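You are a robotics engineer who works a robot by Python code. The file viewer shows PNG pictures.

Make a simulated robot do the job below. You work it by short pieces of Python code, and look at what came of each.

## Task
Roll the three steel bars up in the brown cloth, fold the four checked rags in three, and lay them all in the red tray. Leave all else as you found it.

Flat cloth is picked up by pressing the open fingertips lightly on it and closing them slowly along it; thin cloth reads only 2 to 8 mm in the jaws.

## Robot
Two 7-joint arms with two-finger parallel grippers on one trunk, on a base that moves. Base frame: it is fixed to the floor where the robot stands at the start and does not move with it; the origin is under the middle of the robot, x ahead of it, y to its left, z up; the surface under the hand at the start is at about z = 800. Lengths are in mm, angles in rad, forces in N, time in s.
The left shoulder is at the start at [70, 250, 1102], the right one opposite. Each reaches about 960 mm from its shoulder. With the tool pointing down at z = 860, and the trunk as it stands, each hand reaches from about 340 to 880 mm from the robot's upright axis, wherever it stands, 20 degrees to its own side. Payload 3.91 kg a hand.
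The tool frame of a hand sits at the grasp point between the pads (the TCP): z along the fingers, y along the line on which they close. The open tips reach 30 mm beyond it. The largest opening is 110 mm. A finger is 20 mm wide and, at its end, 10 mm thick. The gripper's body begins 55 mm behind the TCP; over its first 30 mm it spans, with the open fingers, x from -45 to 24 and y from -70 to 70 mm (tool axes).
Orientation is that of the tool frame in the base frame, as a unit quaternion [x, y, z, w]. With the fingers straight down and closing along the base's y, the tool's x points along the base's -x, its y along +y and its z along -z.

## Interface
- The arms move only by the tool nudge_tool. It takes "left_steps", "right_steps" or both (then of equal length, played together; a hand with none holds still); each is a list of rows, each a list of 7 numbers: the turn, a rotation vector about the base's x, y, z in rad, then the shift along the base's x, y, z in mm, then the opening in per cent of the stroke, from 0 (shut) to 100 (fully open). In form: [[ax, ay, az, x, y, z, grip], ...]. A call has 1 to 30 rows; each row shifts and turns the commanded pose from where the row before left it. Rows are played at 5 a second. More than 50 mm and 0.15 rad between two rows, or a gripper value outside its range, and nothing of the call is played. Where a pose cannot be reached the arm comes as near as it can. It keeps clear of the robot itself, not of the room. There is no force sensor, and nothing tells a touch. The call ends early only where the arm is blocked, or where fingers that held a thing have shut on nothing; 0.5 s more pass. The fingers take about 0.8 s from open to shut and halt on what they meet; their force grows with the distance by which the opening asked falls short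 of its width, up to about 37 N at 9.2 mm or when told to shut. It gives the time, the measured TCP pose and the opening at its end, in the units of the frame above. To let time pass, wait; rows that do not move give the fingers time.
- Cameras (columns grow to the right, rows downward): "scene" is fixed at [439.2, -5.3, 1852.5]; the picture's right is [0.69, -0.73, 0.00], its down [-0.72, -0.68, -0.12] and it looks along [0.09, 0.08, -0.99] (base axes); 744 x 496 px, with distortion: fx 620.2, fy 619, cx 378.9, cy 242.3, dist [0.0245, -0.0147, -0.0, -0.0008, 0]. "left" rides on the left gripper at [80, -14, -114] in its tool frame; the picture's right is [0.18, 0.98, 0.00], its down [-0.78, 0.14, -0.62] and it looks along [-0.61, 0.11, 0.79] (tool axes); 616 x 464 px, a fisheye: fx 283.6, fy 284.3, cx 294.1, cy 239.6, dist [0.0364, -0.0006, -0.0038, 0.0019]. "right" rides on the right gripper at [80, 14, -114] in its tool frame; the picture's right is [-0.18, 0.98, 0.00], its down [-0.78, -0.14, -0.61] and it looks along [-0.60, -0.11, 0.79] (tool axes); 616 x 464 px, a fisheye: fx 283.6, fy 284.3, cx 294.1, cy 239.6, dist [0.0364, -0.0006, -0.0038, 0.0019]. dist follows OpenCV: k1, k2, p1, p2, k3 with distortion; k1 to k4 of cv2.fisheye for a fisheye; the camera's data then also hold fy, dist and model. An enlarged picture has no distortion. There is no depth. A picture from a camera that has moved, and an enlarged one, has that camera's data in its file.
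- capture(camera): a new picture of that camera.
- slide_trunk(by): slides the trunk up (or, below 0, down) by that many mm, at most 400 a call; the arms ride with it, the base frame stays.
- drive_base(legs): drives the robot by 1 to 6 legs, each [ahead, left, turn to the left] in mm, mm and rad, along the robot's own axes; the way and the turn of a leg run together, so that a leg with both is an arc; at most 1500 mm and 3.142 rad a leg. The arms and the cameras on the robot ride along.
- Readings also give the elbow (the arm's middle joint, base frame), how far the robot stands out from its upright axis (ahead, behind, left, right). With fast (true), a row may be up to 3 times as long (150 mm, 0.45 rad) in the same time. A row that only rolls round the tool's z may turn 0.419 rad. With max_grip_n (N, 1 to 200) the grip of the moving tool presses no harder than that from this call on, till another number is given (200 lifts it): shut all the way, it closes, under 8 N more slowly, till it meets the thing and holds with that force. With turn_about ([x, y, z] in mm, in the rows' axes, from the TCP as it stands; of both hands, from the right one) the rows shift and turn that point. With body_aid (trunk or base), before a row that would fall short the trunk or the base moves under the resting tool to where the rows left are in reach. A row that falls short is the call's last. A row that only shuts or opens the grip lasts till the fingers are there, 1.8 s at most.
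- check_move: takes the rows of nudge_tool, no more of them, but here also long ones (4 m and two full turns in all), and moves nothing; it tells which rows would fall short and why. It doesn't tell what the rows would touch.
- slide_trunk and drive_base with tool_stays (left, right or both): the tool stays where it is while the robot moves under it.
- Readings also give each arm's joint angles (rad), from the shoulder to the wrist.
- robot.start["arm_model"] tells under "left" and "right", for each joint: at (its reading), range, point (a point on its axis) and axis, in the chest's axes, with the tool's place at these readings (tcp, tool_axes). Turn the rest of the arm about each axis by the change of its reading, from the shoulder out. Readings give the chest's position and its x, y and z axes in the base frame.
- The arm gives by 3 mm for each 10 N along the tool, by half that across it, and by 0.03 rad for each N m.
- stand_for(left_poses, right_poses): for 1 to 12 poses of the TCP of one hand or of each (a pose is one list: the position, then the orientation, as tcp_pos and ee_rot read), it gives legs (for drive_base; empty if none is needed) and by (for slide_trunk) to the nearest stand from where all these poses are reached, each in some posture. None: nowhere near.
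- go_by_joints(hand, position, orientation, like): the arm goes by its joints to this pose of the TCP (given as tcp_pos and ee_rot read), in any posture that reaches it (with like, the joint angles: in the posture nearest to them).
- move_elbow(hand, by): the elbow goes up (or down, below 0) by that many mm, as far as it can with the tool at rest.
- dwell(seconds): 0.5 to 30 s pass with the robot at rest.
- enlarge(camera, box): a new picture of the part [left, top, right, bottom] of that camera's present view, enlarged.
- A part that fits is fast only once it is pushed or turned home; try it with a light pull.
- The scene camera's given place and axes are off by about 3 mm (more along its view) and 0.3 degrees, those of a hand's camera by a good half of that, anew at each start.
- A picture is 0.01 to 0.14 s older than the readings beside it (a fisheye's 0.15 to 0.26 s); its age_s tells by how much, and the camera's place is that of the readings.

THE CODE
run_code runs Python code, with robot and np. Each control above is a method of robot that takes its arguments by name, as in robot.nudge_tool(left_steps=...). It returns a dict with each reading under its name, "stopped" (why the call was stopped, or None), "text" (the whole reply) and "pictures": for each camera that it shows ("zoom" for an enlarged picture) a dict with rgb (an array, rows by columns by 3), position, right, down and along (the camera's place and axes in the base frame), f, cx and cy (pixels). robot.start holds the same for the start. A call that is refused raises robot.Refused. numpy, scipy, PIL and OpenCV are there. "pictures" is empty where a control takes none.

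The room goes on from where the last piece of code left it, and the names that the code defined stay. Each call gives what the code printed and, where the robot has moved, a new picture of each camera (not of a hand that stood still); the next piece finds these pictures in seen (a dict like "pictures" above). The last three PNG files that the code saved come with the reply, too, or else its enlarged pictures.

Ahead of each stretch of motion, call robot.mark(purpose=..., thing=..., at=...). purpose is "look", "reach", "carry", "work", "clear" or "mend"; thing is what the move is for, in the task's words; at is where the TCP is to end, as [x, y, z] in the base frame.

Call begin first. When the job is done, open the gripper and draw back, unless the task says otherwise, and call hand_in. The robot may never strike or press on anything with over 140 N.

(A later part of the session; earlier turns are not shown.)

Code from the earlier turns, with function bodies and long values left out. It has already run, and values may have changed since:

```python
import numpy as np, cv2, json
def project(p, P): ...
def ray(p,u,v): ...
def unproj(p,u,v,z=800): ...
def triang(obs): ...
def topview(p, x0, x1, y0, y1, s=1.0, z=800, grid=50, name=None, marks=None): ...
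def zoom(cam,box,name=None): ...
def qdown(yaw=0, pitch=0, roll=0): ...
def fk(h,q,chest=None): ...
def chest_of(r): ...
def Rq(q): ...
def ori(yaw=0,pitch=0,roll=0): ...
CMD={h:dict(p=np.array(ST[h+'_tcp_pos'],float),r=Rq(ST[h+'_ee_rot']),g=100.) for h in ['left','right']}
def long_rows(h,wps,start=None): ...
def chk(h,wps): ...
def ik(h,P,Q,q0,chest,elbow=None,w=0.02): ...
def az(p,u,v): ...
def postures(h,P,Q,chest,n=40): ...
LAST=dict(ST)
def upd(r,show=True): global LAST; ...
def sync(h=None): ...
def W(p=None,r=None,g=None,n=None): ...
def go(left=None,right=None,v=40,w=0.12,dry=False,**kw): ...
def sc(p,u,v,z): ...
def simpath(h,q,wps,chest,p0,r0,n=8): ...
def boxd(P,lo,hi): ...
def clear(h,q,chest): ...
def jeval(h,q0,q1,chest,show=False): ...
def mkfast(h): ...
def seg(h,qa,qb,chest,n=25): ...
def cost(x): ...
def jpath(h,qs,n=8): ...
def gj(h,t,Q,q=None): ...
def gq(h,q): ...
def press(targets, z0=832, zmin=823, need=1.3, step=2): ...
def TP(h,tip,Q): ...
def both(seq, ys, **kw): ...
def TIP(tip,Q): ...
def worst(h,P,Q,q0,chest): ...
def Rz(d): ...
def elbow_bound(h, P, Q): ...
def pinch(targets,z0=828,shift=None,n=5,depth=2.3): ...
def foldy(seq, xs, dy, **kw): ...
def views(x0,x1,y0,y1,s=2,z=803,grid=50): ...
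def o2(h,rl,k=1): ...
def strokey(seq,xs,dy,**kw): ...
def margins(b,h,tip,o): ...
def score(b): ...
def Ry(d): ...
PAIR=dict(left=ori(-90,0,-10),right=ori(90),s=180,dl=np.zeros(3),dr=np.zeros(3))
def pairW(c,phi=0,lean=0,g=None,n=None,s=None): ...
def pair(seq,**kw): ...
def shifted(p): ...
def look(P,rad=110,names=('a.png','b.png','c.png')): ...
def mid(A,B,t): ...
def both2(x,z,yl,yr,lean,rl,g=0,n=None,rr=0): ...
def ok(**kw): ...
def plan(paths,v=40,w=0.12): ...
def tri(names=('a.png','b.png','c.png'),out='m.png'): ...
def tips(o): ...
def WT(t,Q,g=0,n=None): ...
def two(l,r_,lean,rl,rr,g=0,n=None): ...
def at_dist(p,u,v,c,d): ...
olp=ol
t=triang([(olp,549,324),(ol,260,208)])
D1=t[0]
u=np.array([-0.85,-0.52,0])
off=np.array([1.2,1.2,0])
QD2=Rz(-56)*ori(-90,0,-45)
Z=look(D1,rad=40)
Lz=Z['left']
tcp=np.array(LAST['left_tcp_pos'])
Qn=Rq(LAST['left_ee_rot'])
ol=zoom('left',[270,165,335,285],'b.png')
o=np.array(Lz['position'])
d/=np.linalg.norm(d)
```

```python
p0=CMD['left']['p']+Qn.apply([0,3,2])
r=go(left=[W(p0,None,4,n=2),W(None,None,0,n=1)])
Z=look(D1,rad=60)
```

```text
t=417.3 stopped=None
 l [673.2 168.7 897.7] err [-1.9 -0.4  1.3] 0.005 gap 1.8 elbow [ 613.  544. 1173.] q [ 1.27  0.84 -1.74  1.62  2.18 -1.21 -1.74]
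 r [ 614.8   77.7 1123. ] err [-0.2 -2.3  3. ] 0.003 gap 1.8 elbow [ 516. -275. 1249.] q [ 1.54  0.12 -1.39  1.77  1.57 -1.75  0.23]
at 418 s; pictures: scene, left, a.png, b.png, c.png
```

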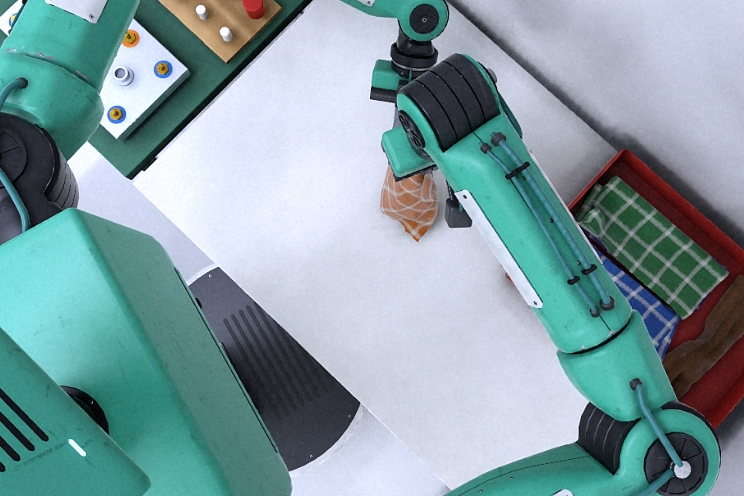

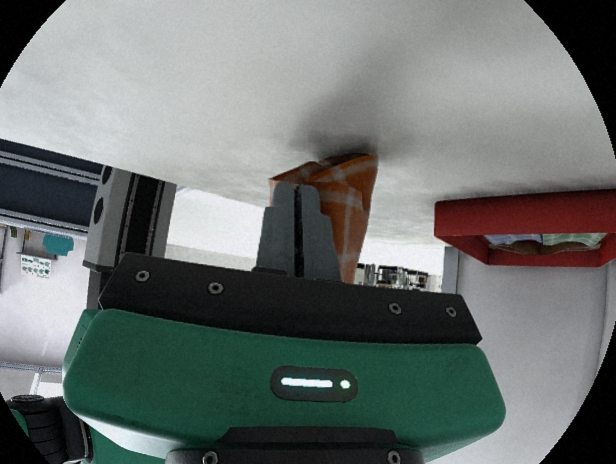

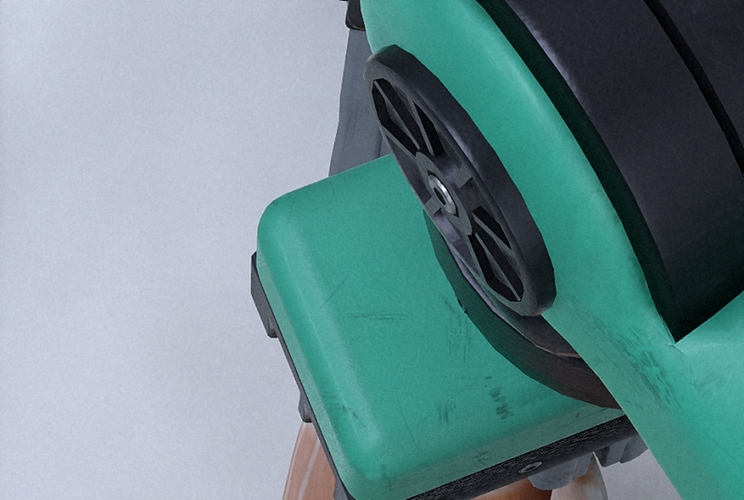

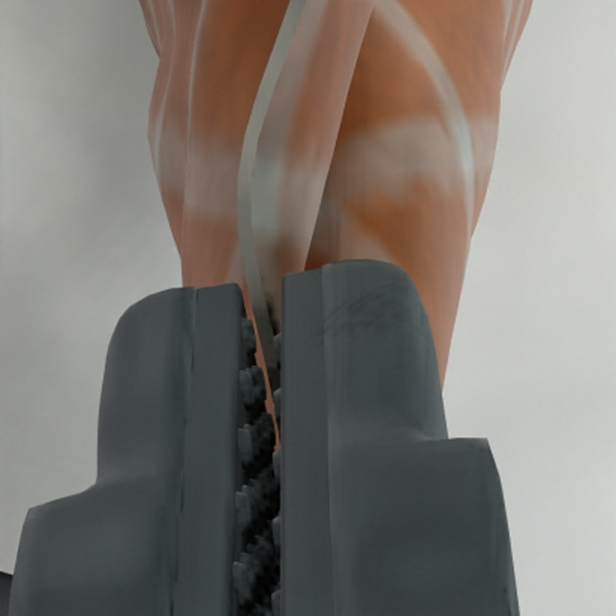

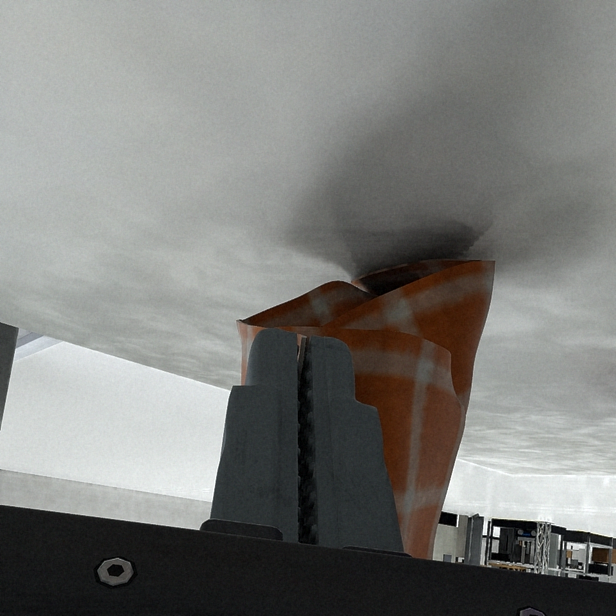

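```python
QL3=Ry(14)*ori(-90,0,0); QR3=Ry(14)*ori(90,0,-5)
ql0=CMD['left']['r']; qr0=CMD['right']['r']
L=[WT([700,215,932],mid(ql0,QL3,.4)),WT([740,250,1020],mid(ql0,QL3,.75)),WT([770,255,1090],QL3)]
Rr=[WT([650,57,1088],mid(qr0,QR3,.4)),WT([715,27,1088],mid(qr0,QR3,.75)),WT([770,16,1087],QR3)]
o=go(left=L,right=Rr,v=30,dry=True); print(tips(o))
robot.mark(purpose='work',thing='orange checked rag',at=[763,255,1119])
r=go(left=L,right=Rr,v=30)
Z=look([770,110,960],rad=240)
```

```text
rows 12 check: every row is in reach
[232, 232, 231, 229, 228, 227, 228, 230, 233, 234, 234, 235, 239]
t=421.2 stopped=None
 l [ 761.3  253.8 1119.3] err [-1.4 -1.2  0.2] 0.004 gap 1.8 elbow [ 578.  600. 1323.] q [ 1.88  1.01 -1.82  2.02  1.49 -1.44 -0.29]
 r [ 762.3   14.4 1119. ] err [-0.5 -4.2  3. ] 0.004 gap 1.8 elbow [ 513. -281. 1272.] q [ 1.6   0.14 -1.49  1.48  1.33 -1.61 -0.52]
at 422 s; pictures: scene, right, left, a.png, b.png, c.png
```

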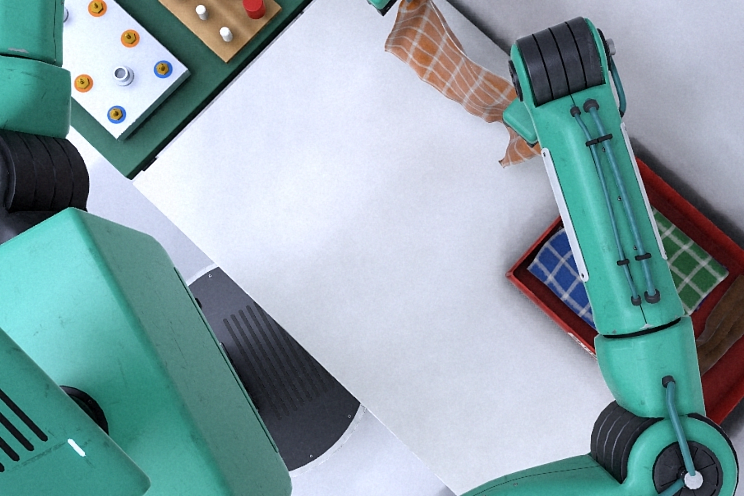

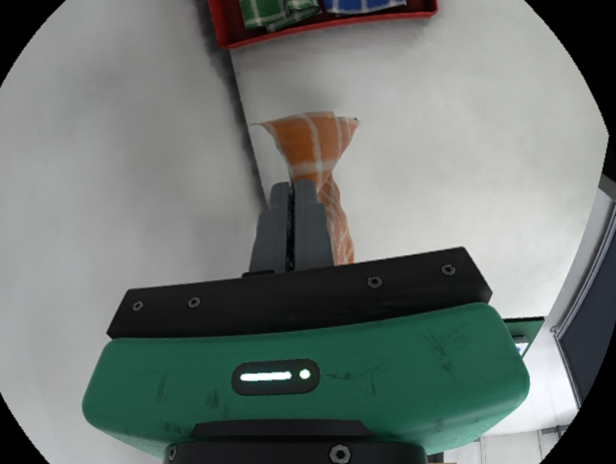

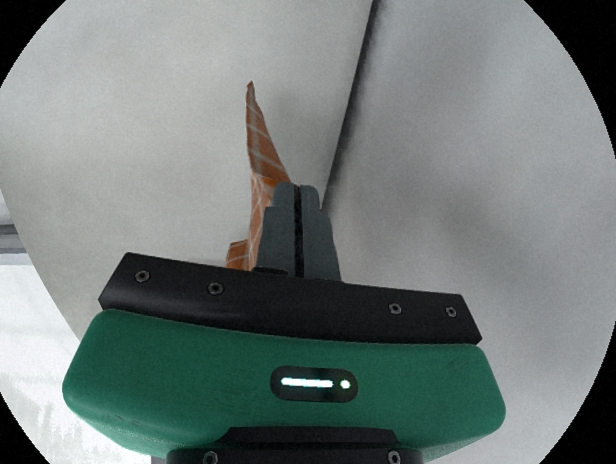

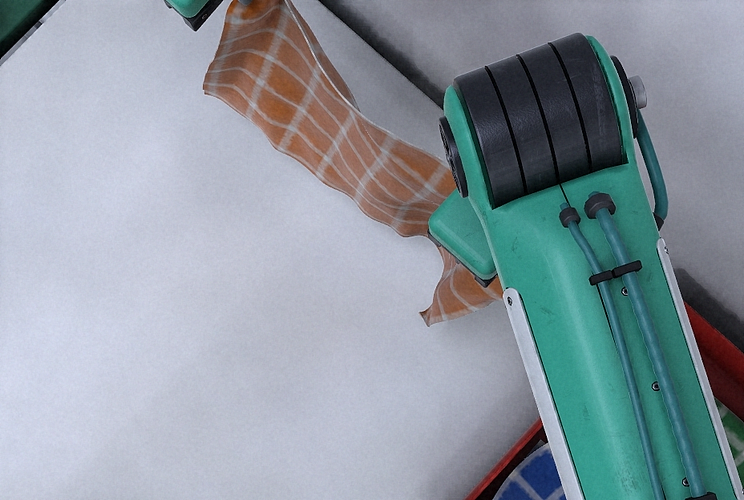

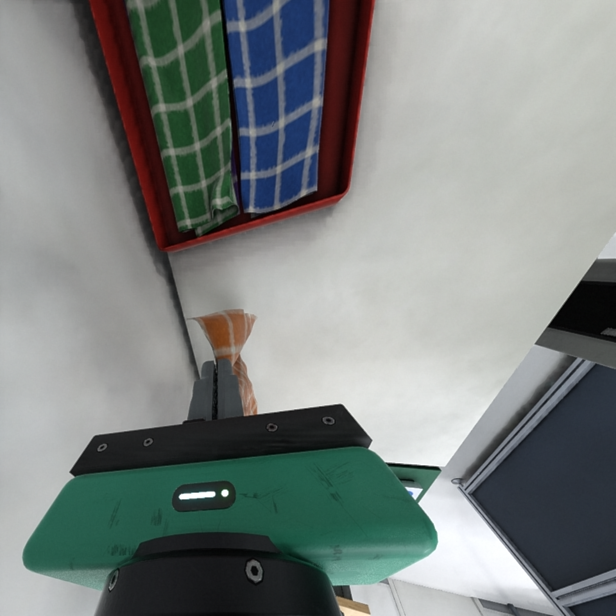

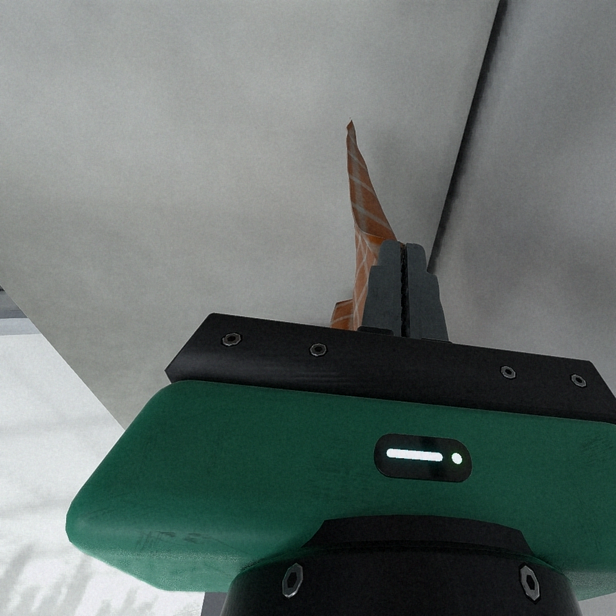

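```python
r=go(left=[WT([775,258,1080],QL3,0,n=3)],right=[WT([775,13,1112],QR3,0,n=3)])
Z=look([770,110,960],rad=240)
gr=zoom('right',[230,80,390,270],'b.png')
```

```text
t=424.1 stopped=None
 l [ 766.8  256.8 1109.8] err [-0.9 -1.2  0.7] 0.004 gap 1.8 elbow [ 578.  600. 1319.] q [ 1.86  1.02 -1.82  2.01  1.47 -1.43 -0.3 ]
 r [ 767.3   12.  1143.2] err [-0.5 -3.6  2.2] 0.004 gap 1.8 elbow [ 513. -279. 1284.] q [ 1.63  0.13 -1.46  1.45  1.36 -1.64 -0.54]
at 425 s; pictures: scene, right, left, a.png, c.png, b.png
```

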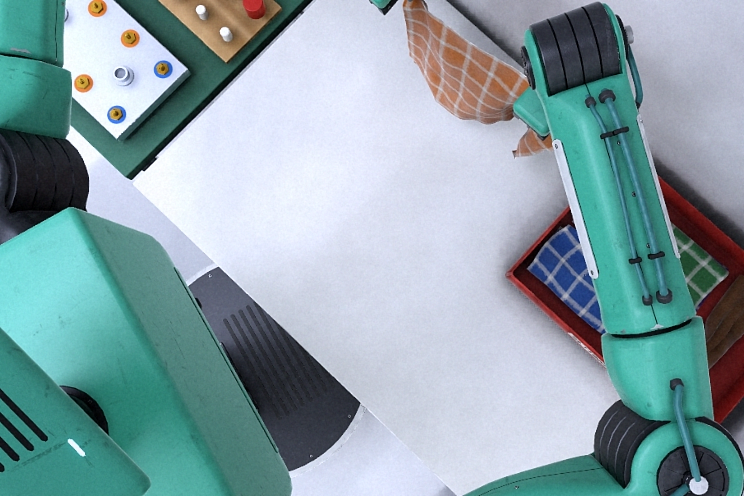

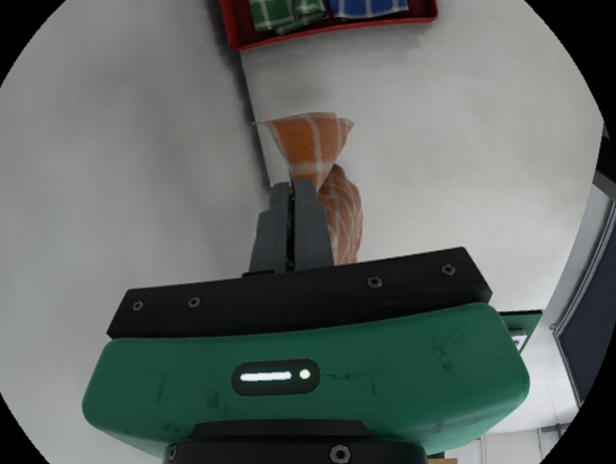

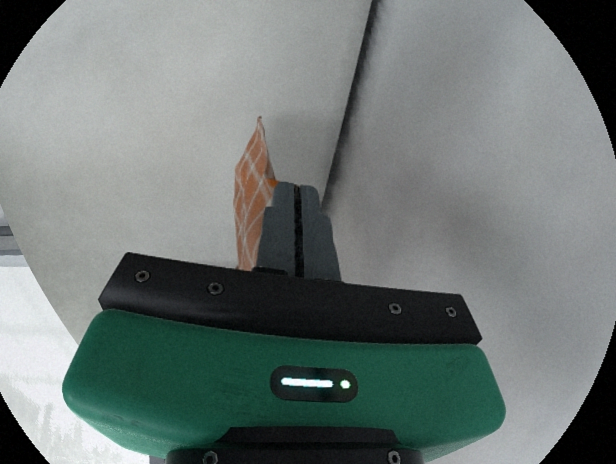

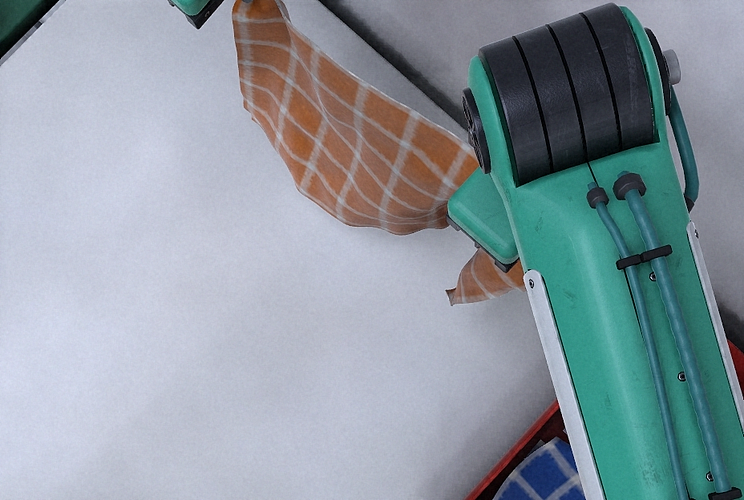

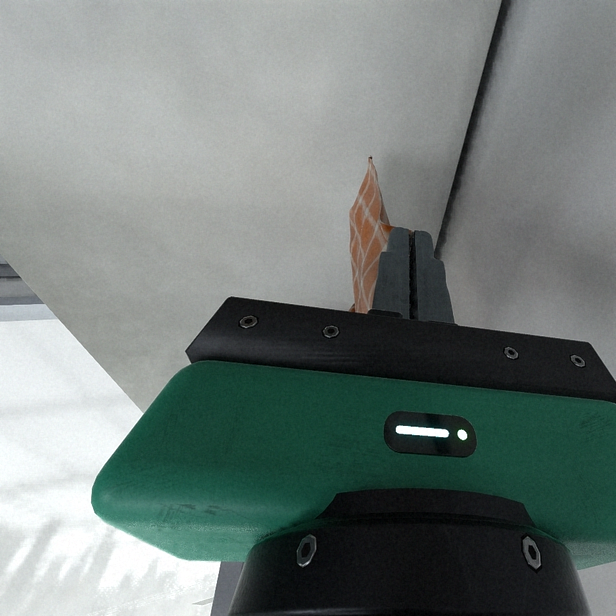

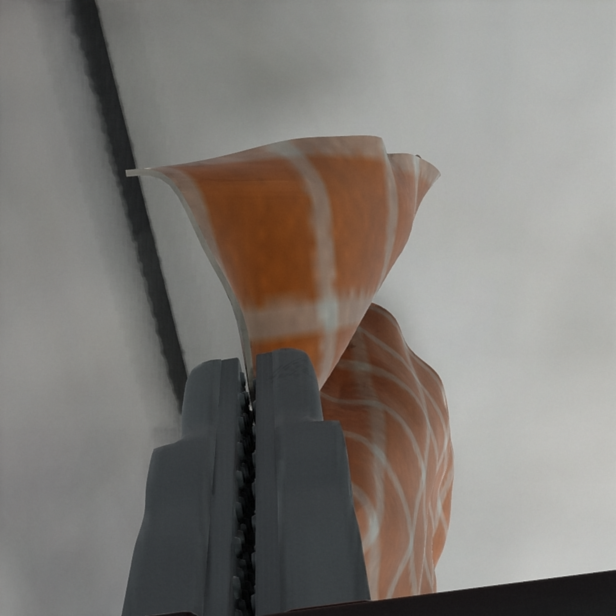

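```python
QR4=Ry(20)*ori(90,0,-28); QL4=Ry(5)*ori(-90,0,-6)
l4=[WT([780,258,1082],QL4,0)]; r4=[WT([780,12,1095],QR4,0)]
print(ok(left=l4,right=r4))
r=go(left=l4,right=r4)
Z=look([770,110,960],rad=240)
gr=zoom('right',[230,80,390,270],'b.png')
```

```text
rows 4 check: every row is in reach
t=427.0 stopped=None
 l [ 776.2  259.9 1112.5] err [-1.2 -1.2  0.8] 0.004 gap 1.8 elbow [ 577.  604. 1312.] q [ 1.83  1.03 -1.78  1.89  1.66 -1.41 -0.44]
 r [ 771.4   22.3 1122.7] err [ 0.5 -3.8  2.8] 0.007 gap 1.8 elbow [ 530. -214. 1304.] q [ 1.69 -0.04 -1.65  1.37  1.19 -1.81 -0.41]
at 428 s; pictures: scene, right, left, a.png, c.png, b.png
```

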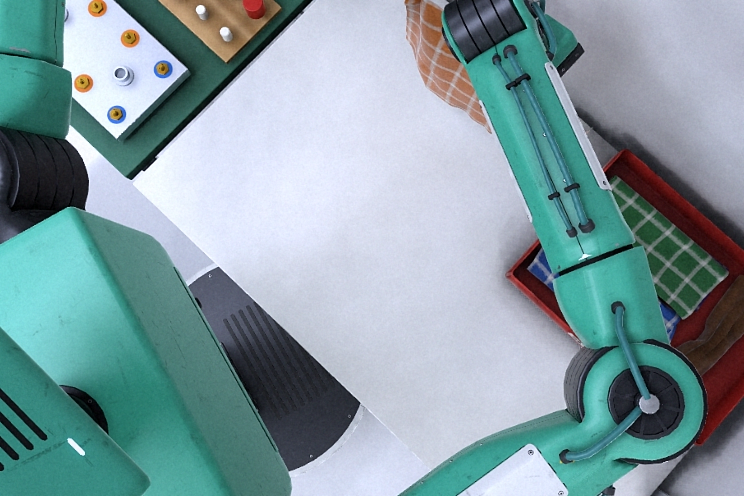

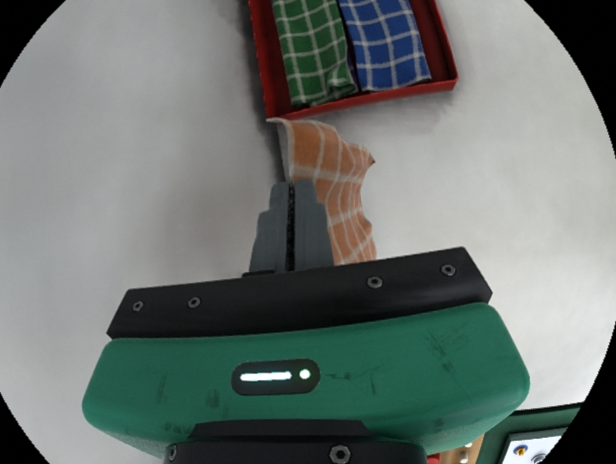

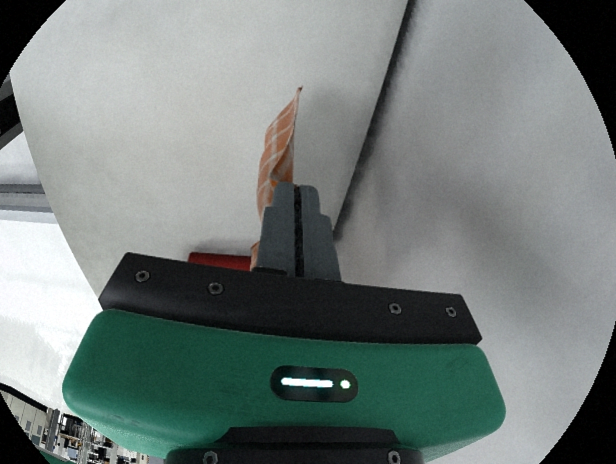

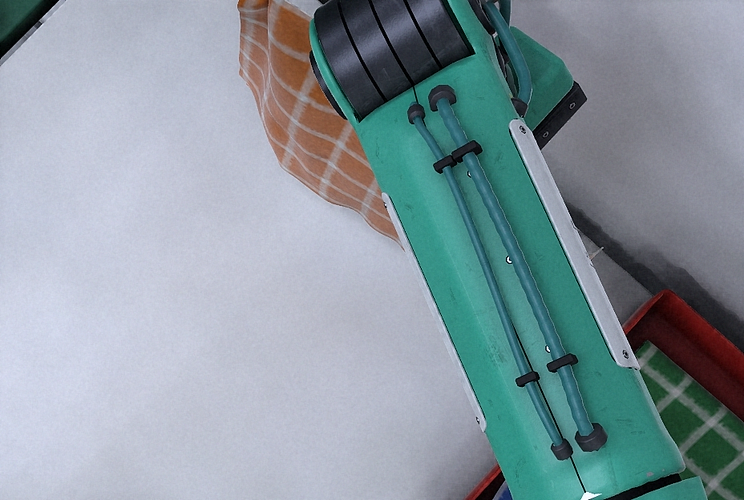

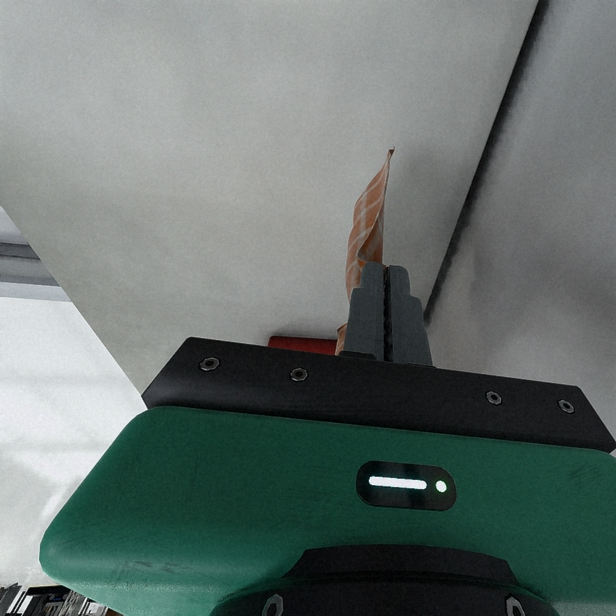

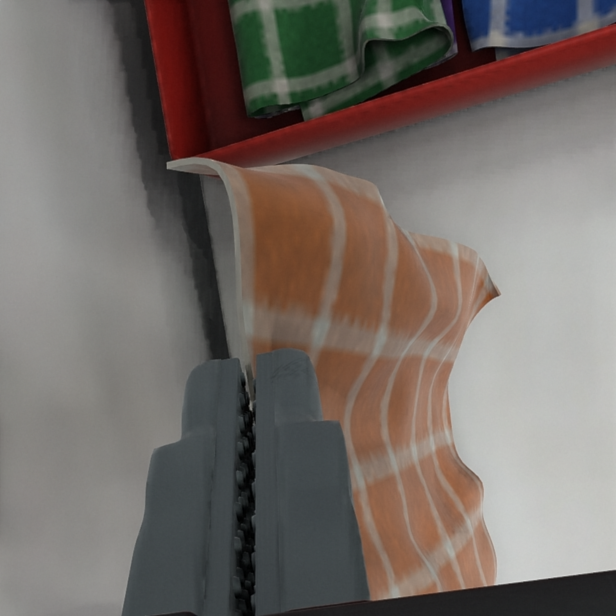

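```python
def two2(l,r_,ll,lr,rl,rr,g=0,n=None):
    Ql=Ry(ll)*ori(-90,0,rl); Qr=Ry(lr)*ori(90,0,rr)
    return dict(left=W(TP('left',l,Ql),Ql,g,n),right=W(TP('right',r_,Qr),Qr,g,n))
def lay(xe,ll,yl=228,rl=-8):
    yr=yl-246
    return [two2([xe+300,yl+8,1058],[xe+300,yr+8,1058],12,22,-6,-28),two2([xe+285,yl,1022],[xe+285,yr,1019],14,24,-6,-28),two2([xe+185,yl,912],[xe+185,yr,910],min(ll,20),28,rl,-28),two2([xe+80,yl,834],[xe+80,yr,833],ll,32,rl,-26),two2([xe,yl,816],[xe,yr,816],ll,34,rl,-24)]
for xe,ll in [(530,18),(545,22),(560,25),(575,28)]:
    s=lay(xe,ll)
    try: t=ok(left=[a['left'] for a in s],right=[a['right'] for a in s],v=33)
    except Exception as e: t=str(e)
    print(xe,ll,t[:260])
```

```text
530 18 rows 17 check: every row is in reach
545 22 rows 18 check: every row is in reach
560 25 rows 18 check: every row is in reach
575 28 rows 19 check: every row is in reach
at 428 s; pictures: scene
```

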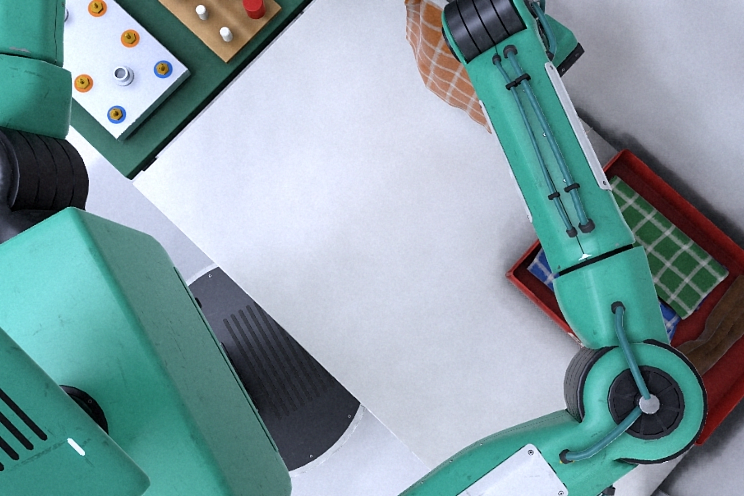

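```python
s=lay(542,22,yl=236)
robot.mark(purpose='work',thing='orange checked rag',at=[531,240,843])
r=pair(s,v=33)
P=views(460,880,-150,300,s=2)
```

```text
t=433.1 stopped=None
 l [529.3 239.4 843.8] err [-1.6 -0.8  1.3] 0.008 gap 1.8 elbow [ 572.  592. 1152.] q [ 1.15  0.97 -2.09  2.43  0.3  -1.28  0.48]
 r [526.1  -0.9 842.5] err [-0.6 -3.1  2.6] 0.003 gap 1.8 elbow [ 494. -263. 1122.] q [ 1.25  0.1  -2.11  2.01  0.58 -1.81  0.4 ]
at 433 s; pictures: scene, right, left, a.png, b.png, c.png
```

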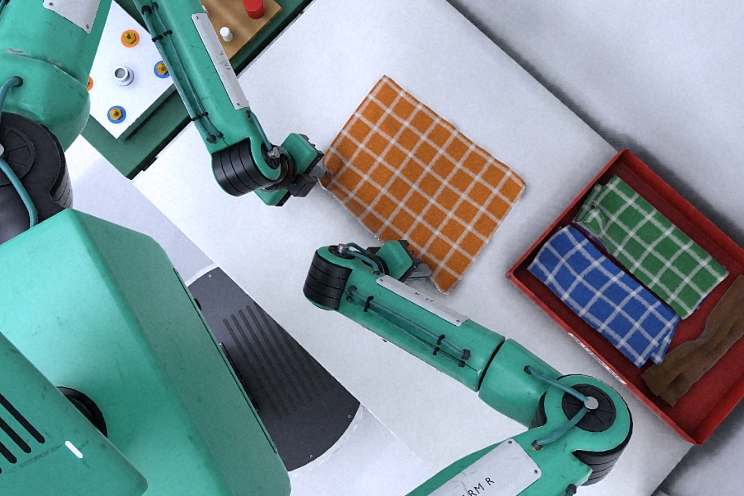

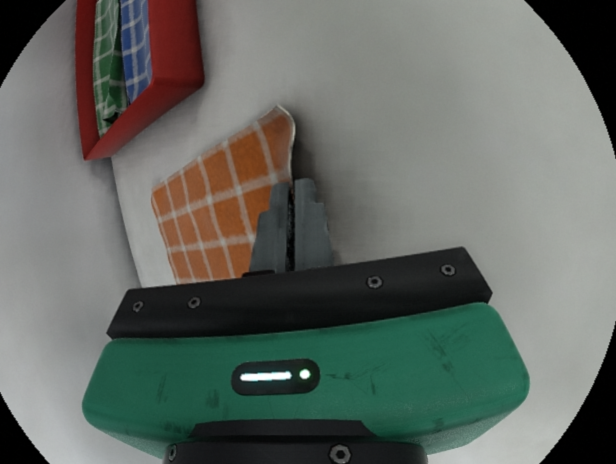

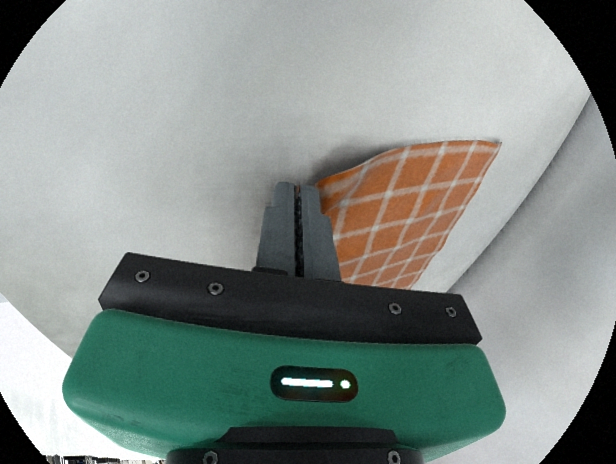

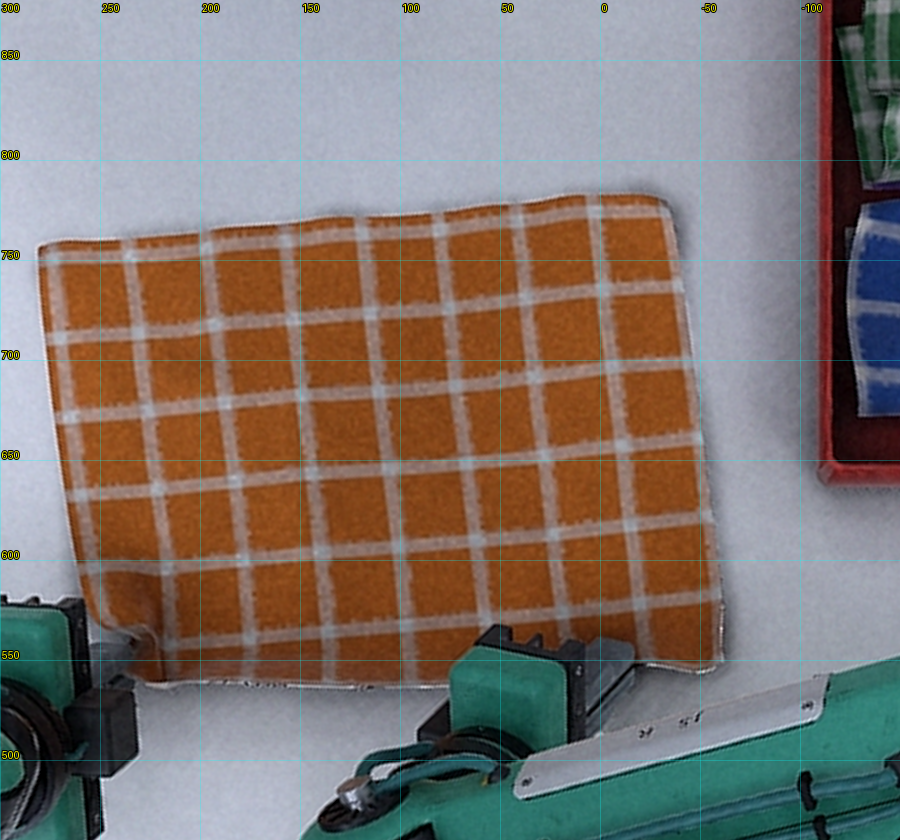

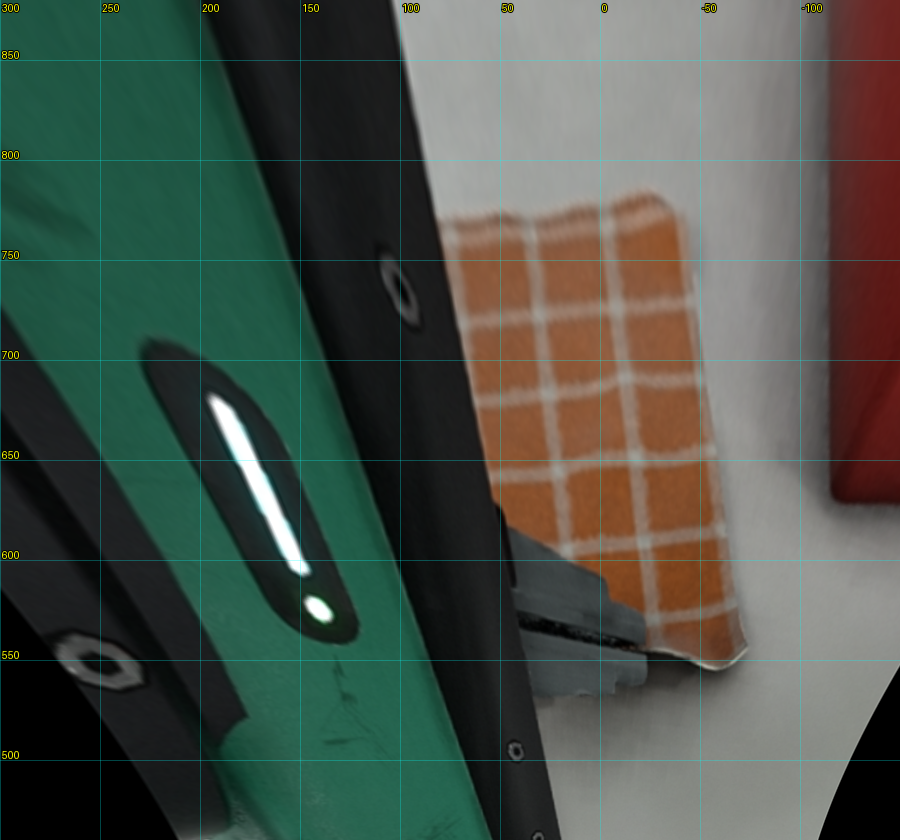

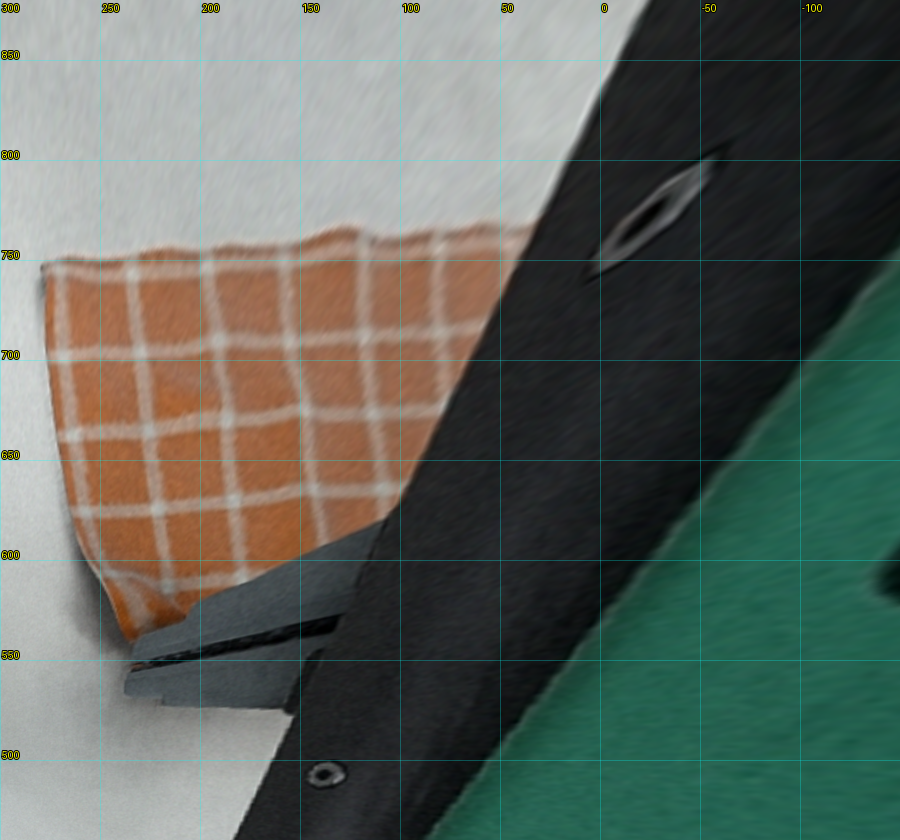

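```python
robot.mark(purpose='clear',thing='orange checked rag',at=[510,240,865])
s=[two2([530,239,816],[541,-10,816],18,34,-8,-24,14,n=2),two2([524,240,838],[526,-4,840],13,30,-8,-20,22,n=2)]
PAIR['s']=180
b=pairW([636,164,832],-85,0,30)
Qa=Rz(-40)*Ry(5)*ori(-90,0,-10); Qb_=Rz(-35)*Ry(12)*ori(90,0,-5)
a=dict(left=W(TP('left',[650,228,858],Qa),Qa,28),right=W(TP('right',[528,55,860],Qb_),Qb_,28))
print(ok(left=[x['left'] for x in s+[a,b]],right=[x['right'] for x in s+[a,b]],v=30,w=0.14))
pair(s,v=25)
P=views(460,880,-150,300,s=2)
```

```text
rows 17 check: every row is in reach
t=434.4 stopped=None
 l [515.2 243.3 867.8] err [-2.1 -0.9  1.9] 0.004 gap 21.9 elbow [ 568.  605. 1174.] q [ 1.23  1.02 -2.06  2.48  0.54 -1.23  0.4 ]
 r [510.6   3.1 868.9] err [-1.3 -3.2  3.3] 0.007 gap 21.9 elbow [ 493. -279. 1134.] q [ 1.28  0.14 -2.05  2.1   0.65 -1.78  0.36]
at 434 s; pictures: scene, right, left, a.png, b.png, c.png
```

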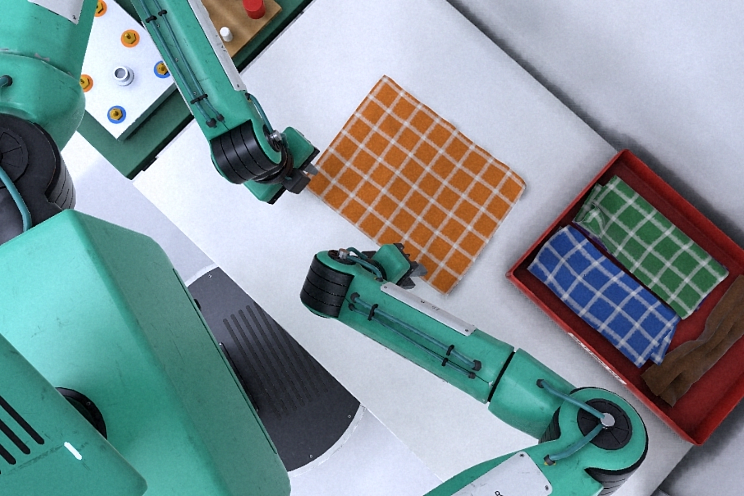

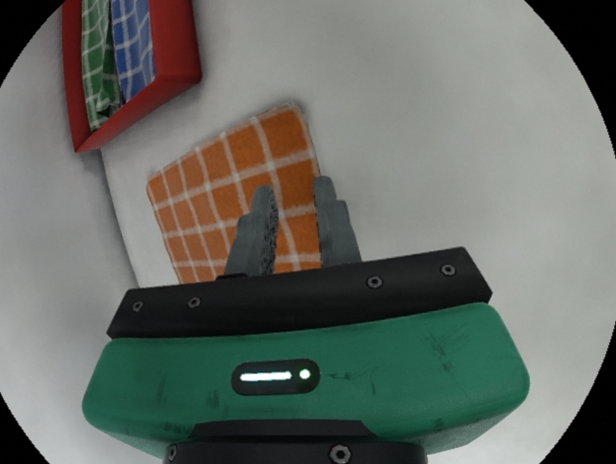

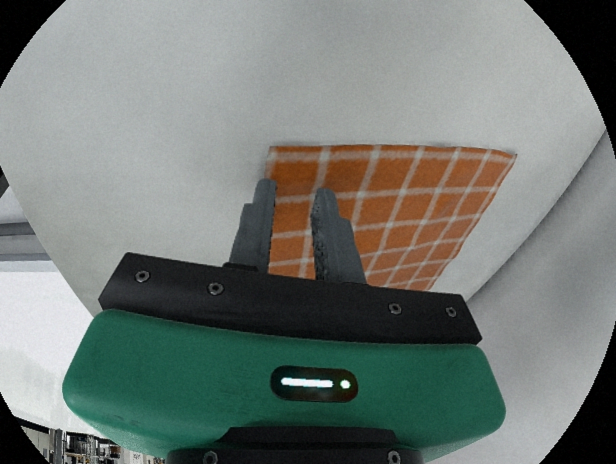

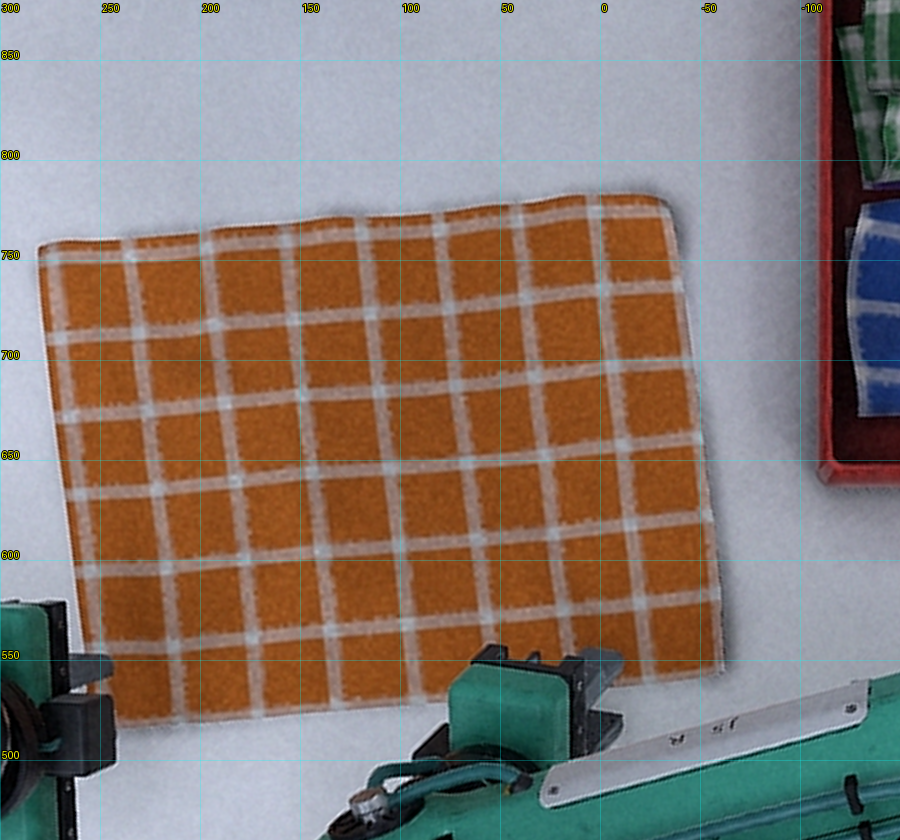

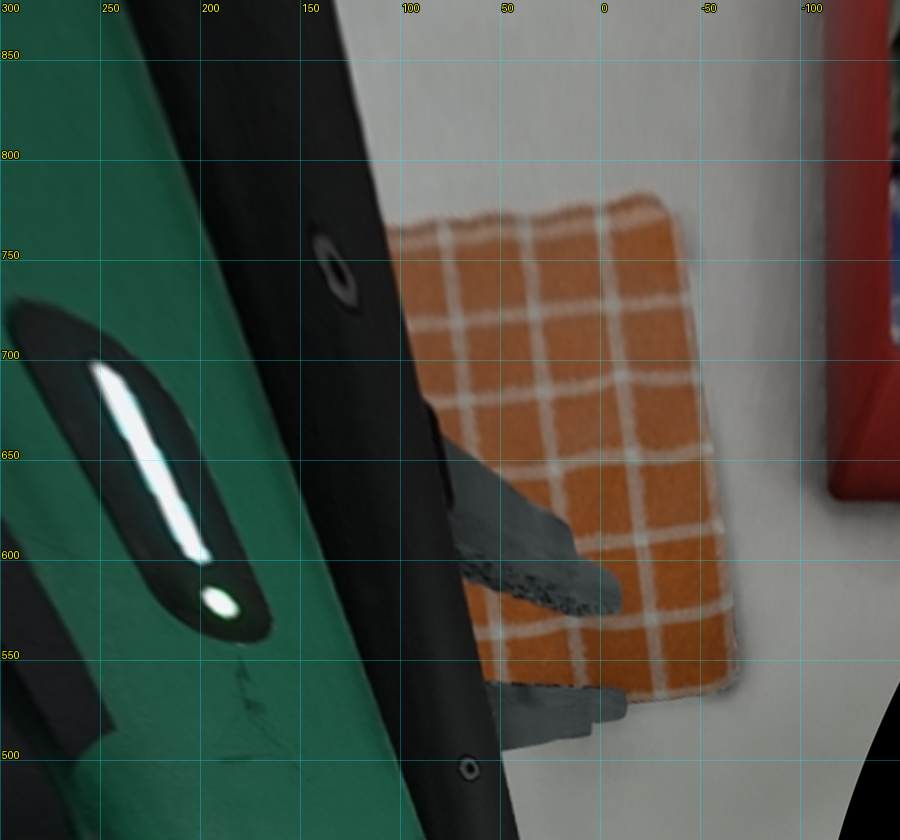

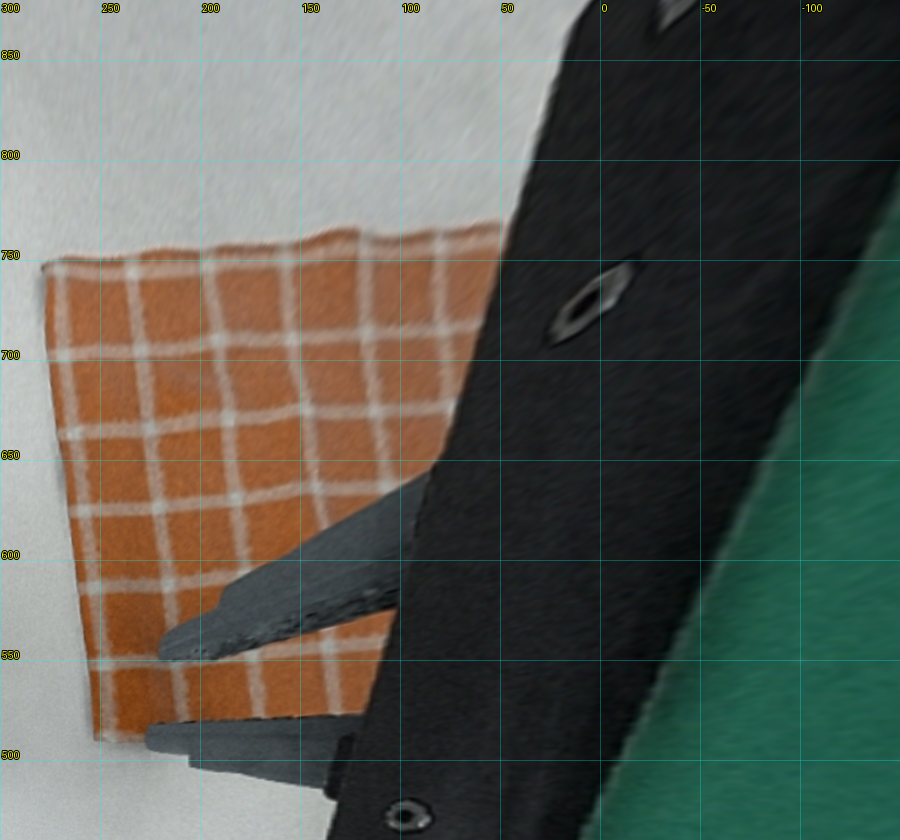

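```python
robot.mark(purpose='reach',thing='orange checked rag',at=[546,156,832])
pair([a,b],v=30,w=0.14)
P=views(480,800,60,300,s=3)
```

```text
t=437.5 stopped=None
 l [728.9 171.6 861.9] err [-1.9 -0.7  1.4] 0.004 gap 30.9 elbow [ 653.  479. 1236.] q [ 1.54  0.67 -2.07  1.66  1.68 -1.09 -1.84]
 r [545.  152.7 863.2] err [-1.3 -3.5  2.3] 0.007 gap 30.9 elbow [ 452. -206. 1016.] q [ 0.92 -0.   -1.51  1.72  0.93 -1.7   1.29]
at 437 s; pictures: scene, right, left, a.png, b.png, c.png
```

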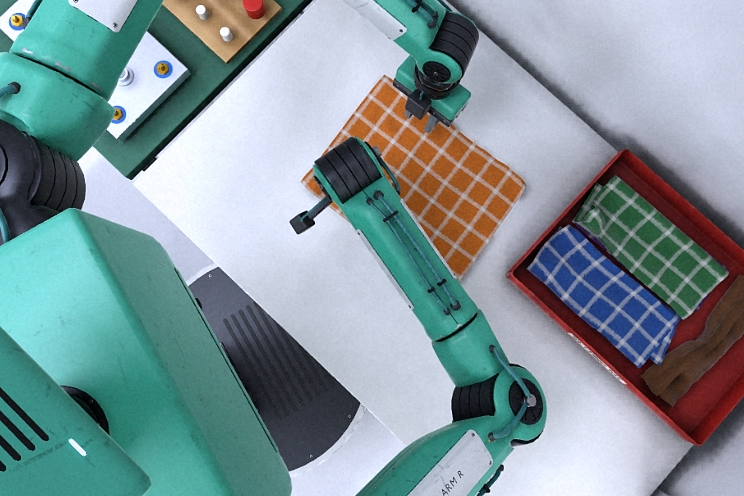

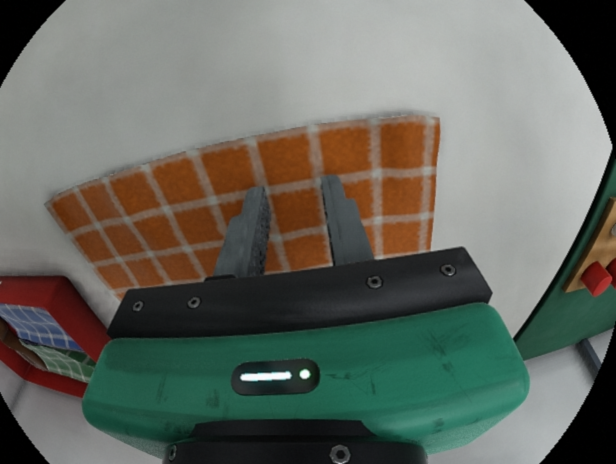

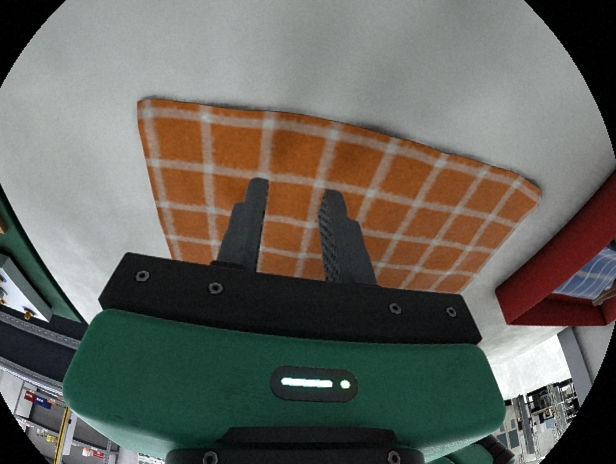

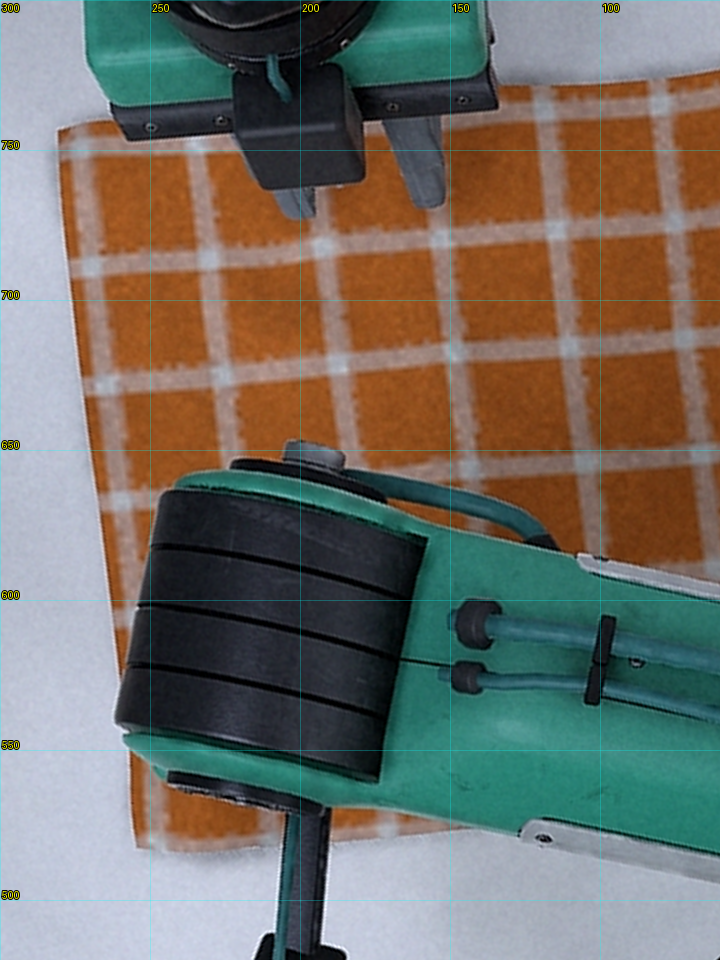

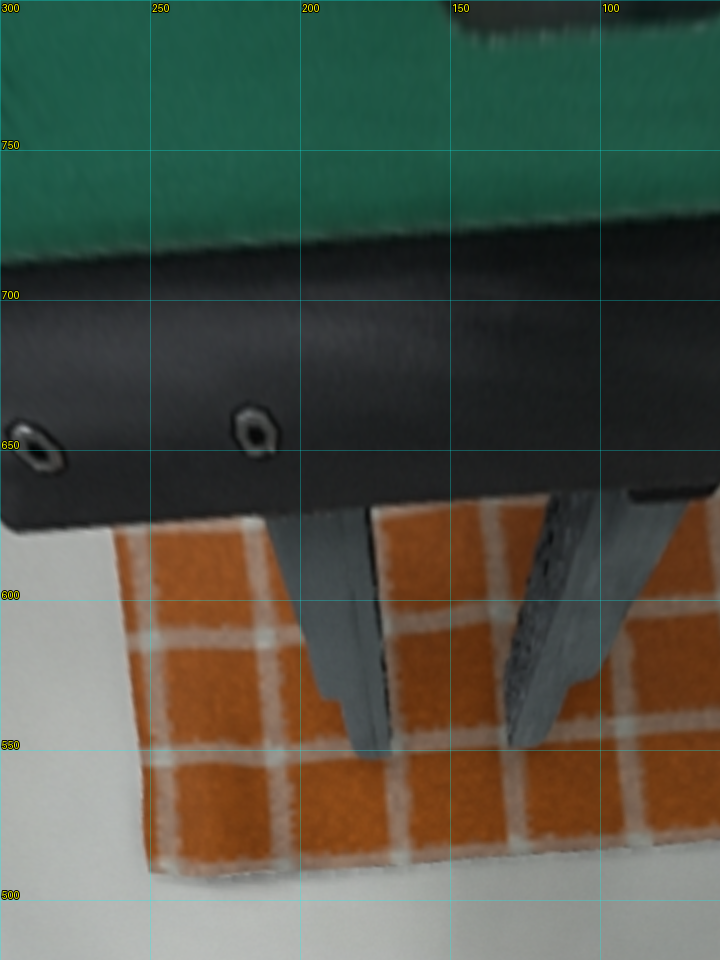

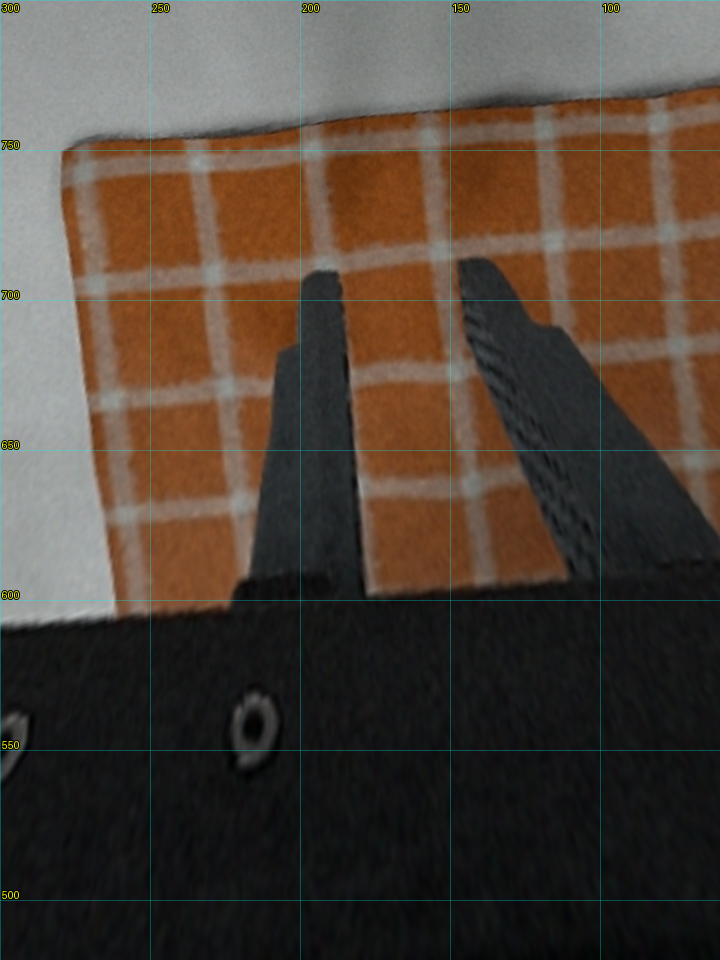

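```python
pl_=CMD['left']['p']+[4,1.8,0]; pr_=CMD['right']['p']+[-1,-4.5,0]
go(left=[W([pl_[0],pl_[1],827.0],n=3)],right=[W([pr_[0],pr_[1],827.2],n=3)])
```

```text
t=439.2 stopped=None
 l [733.5 173.  831. ] err [-1.3 -1.1  4. ] 0.005 gap 27.9 elbow [ 655.  470. 1217.] q [ 1.48  0.65 -2.07  1.6   1.66 -1.06 -1.87]
 r [544.2 148.5 832.9] err [-1.1 -3.2  5.7] 0.010 gap 29.7 elbow [ 442. -210. 1005.] q [ 0.89  0.02 -1.54  1.68  0.89 -1.65  1.26]
at 439 s; pictures: scene, right, left
```

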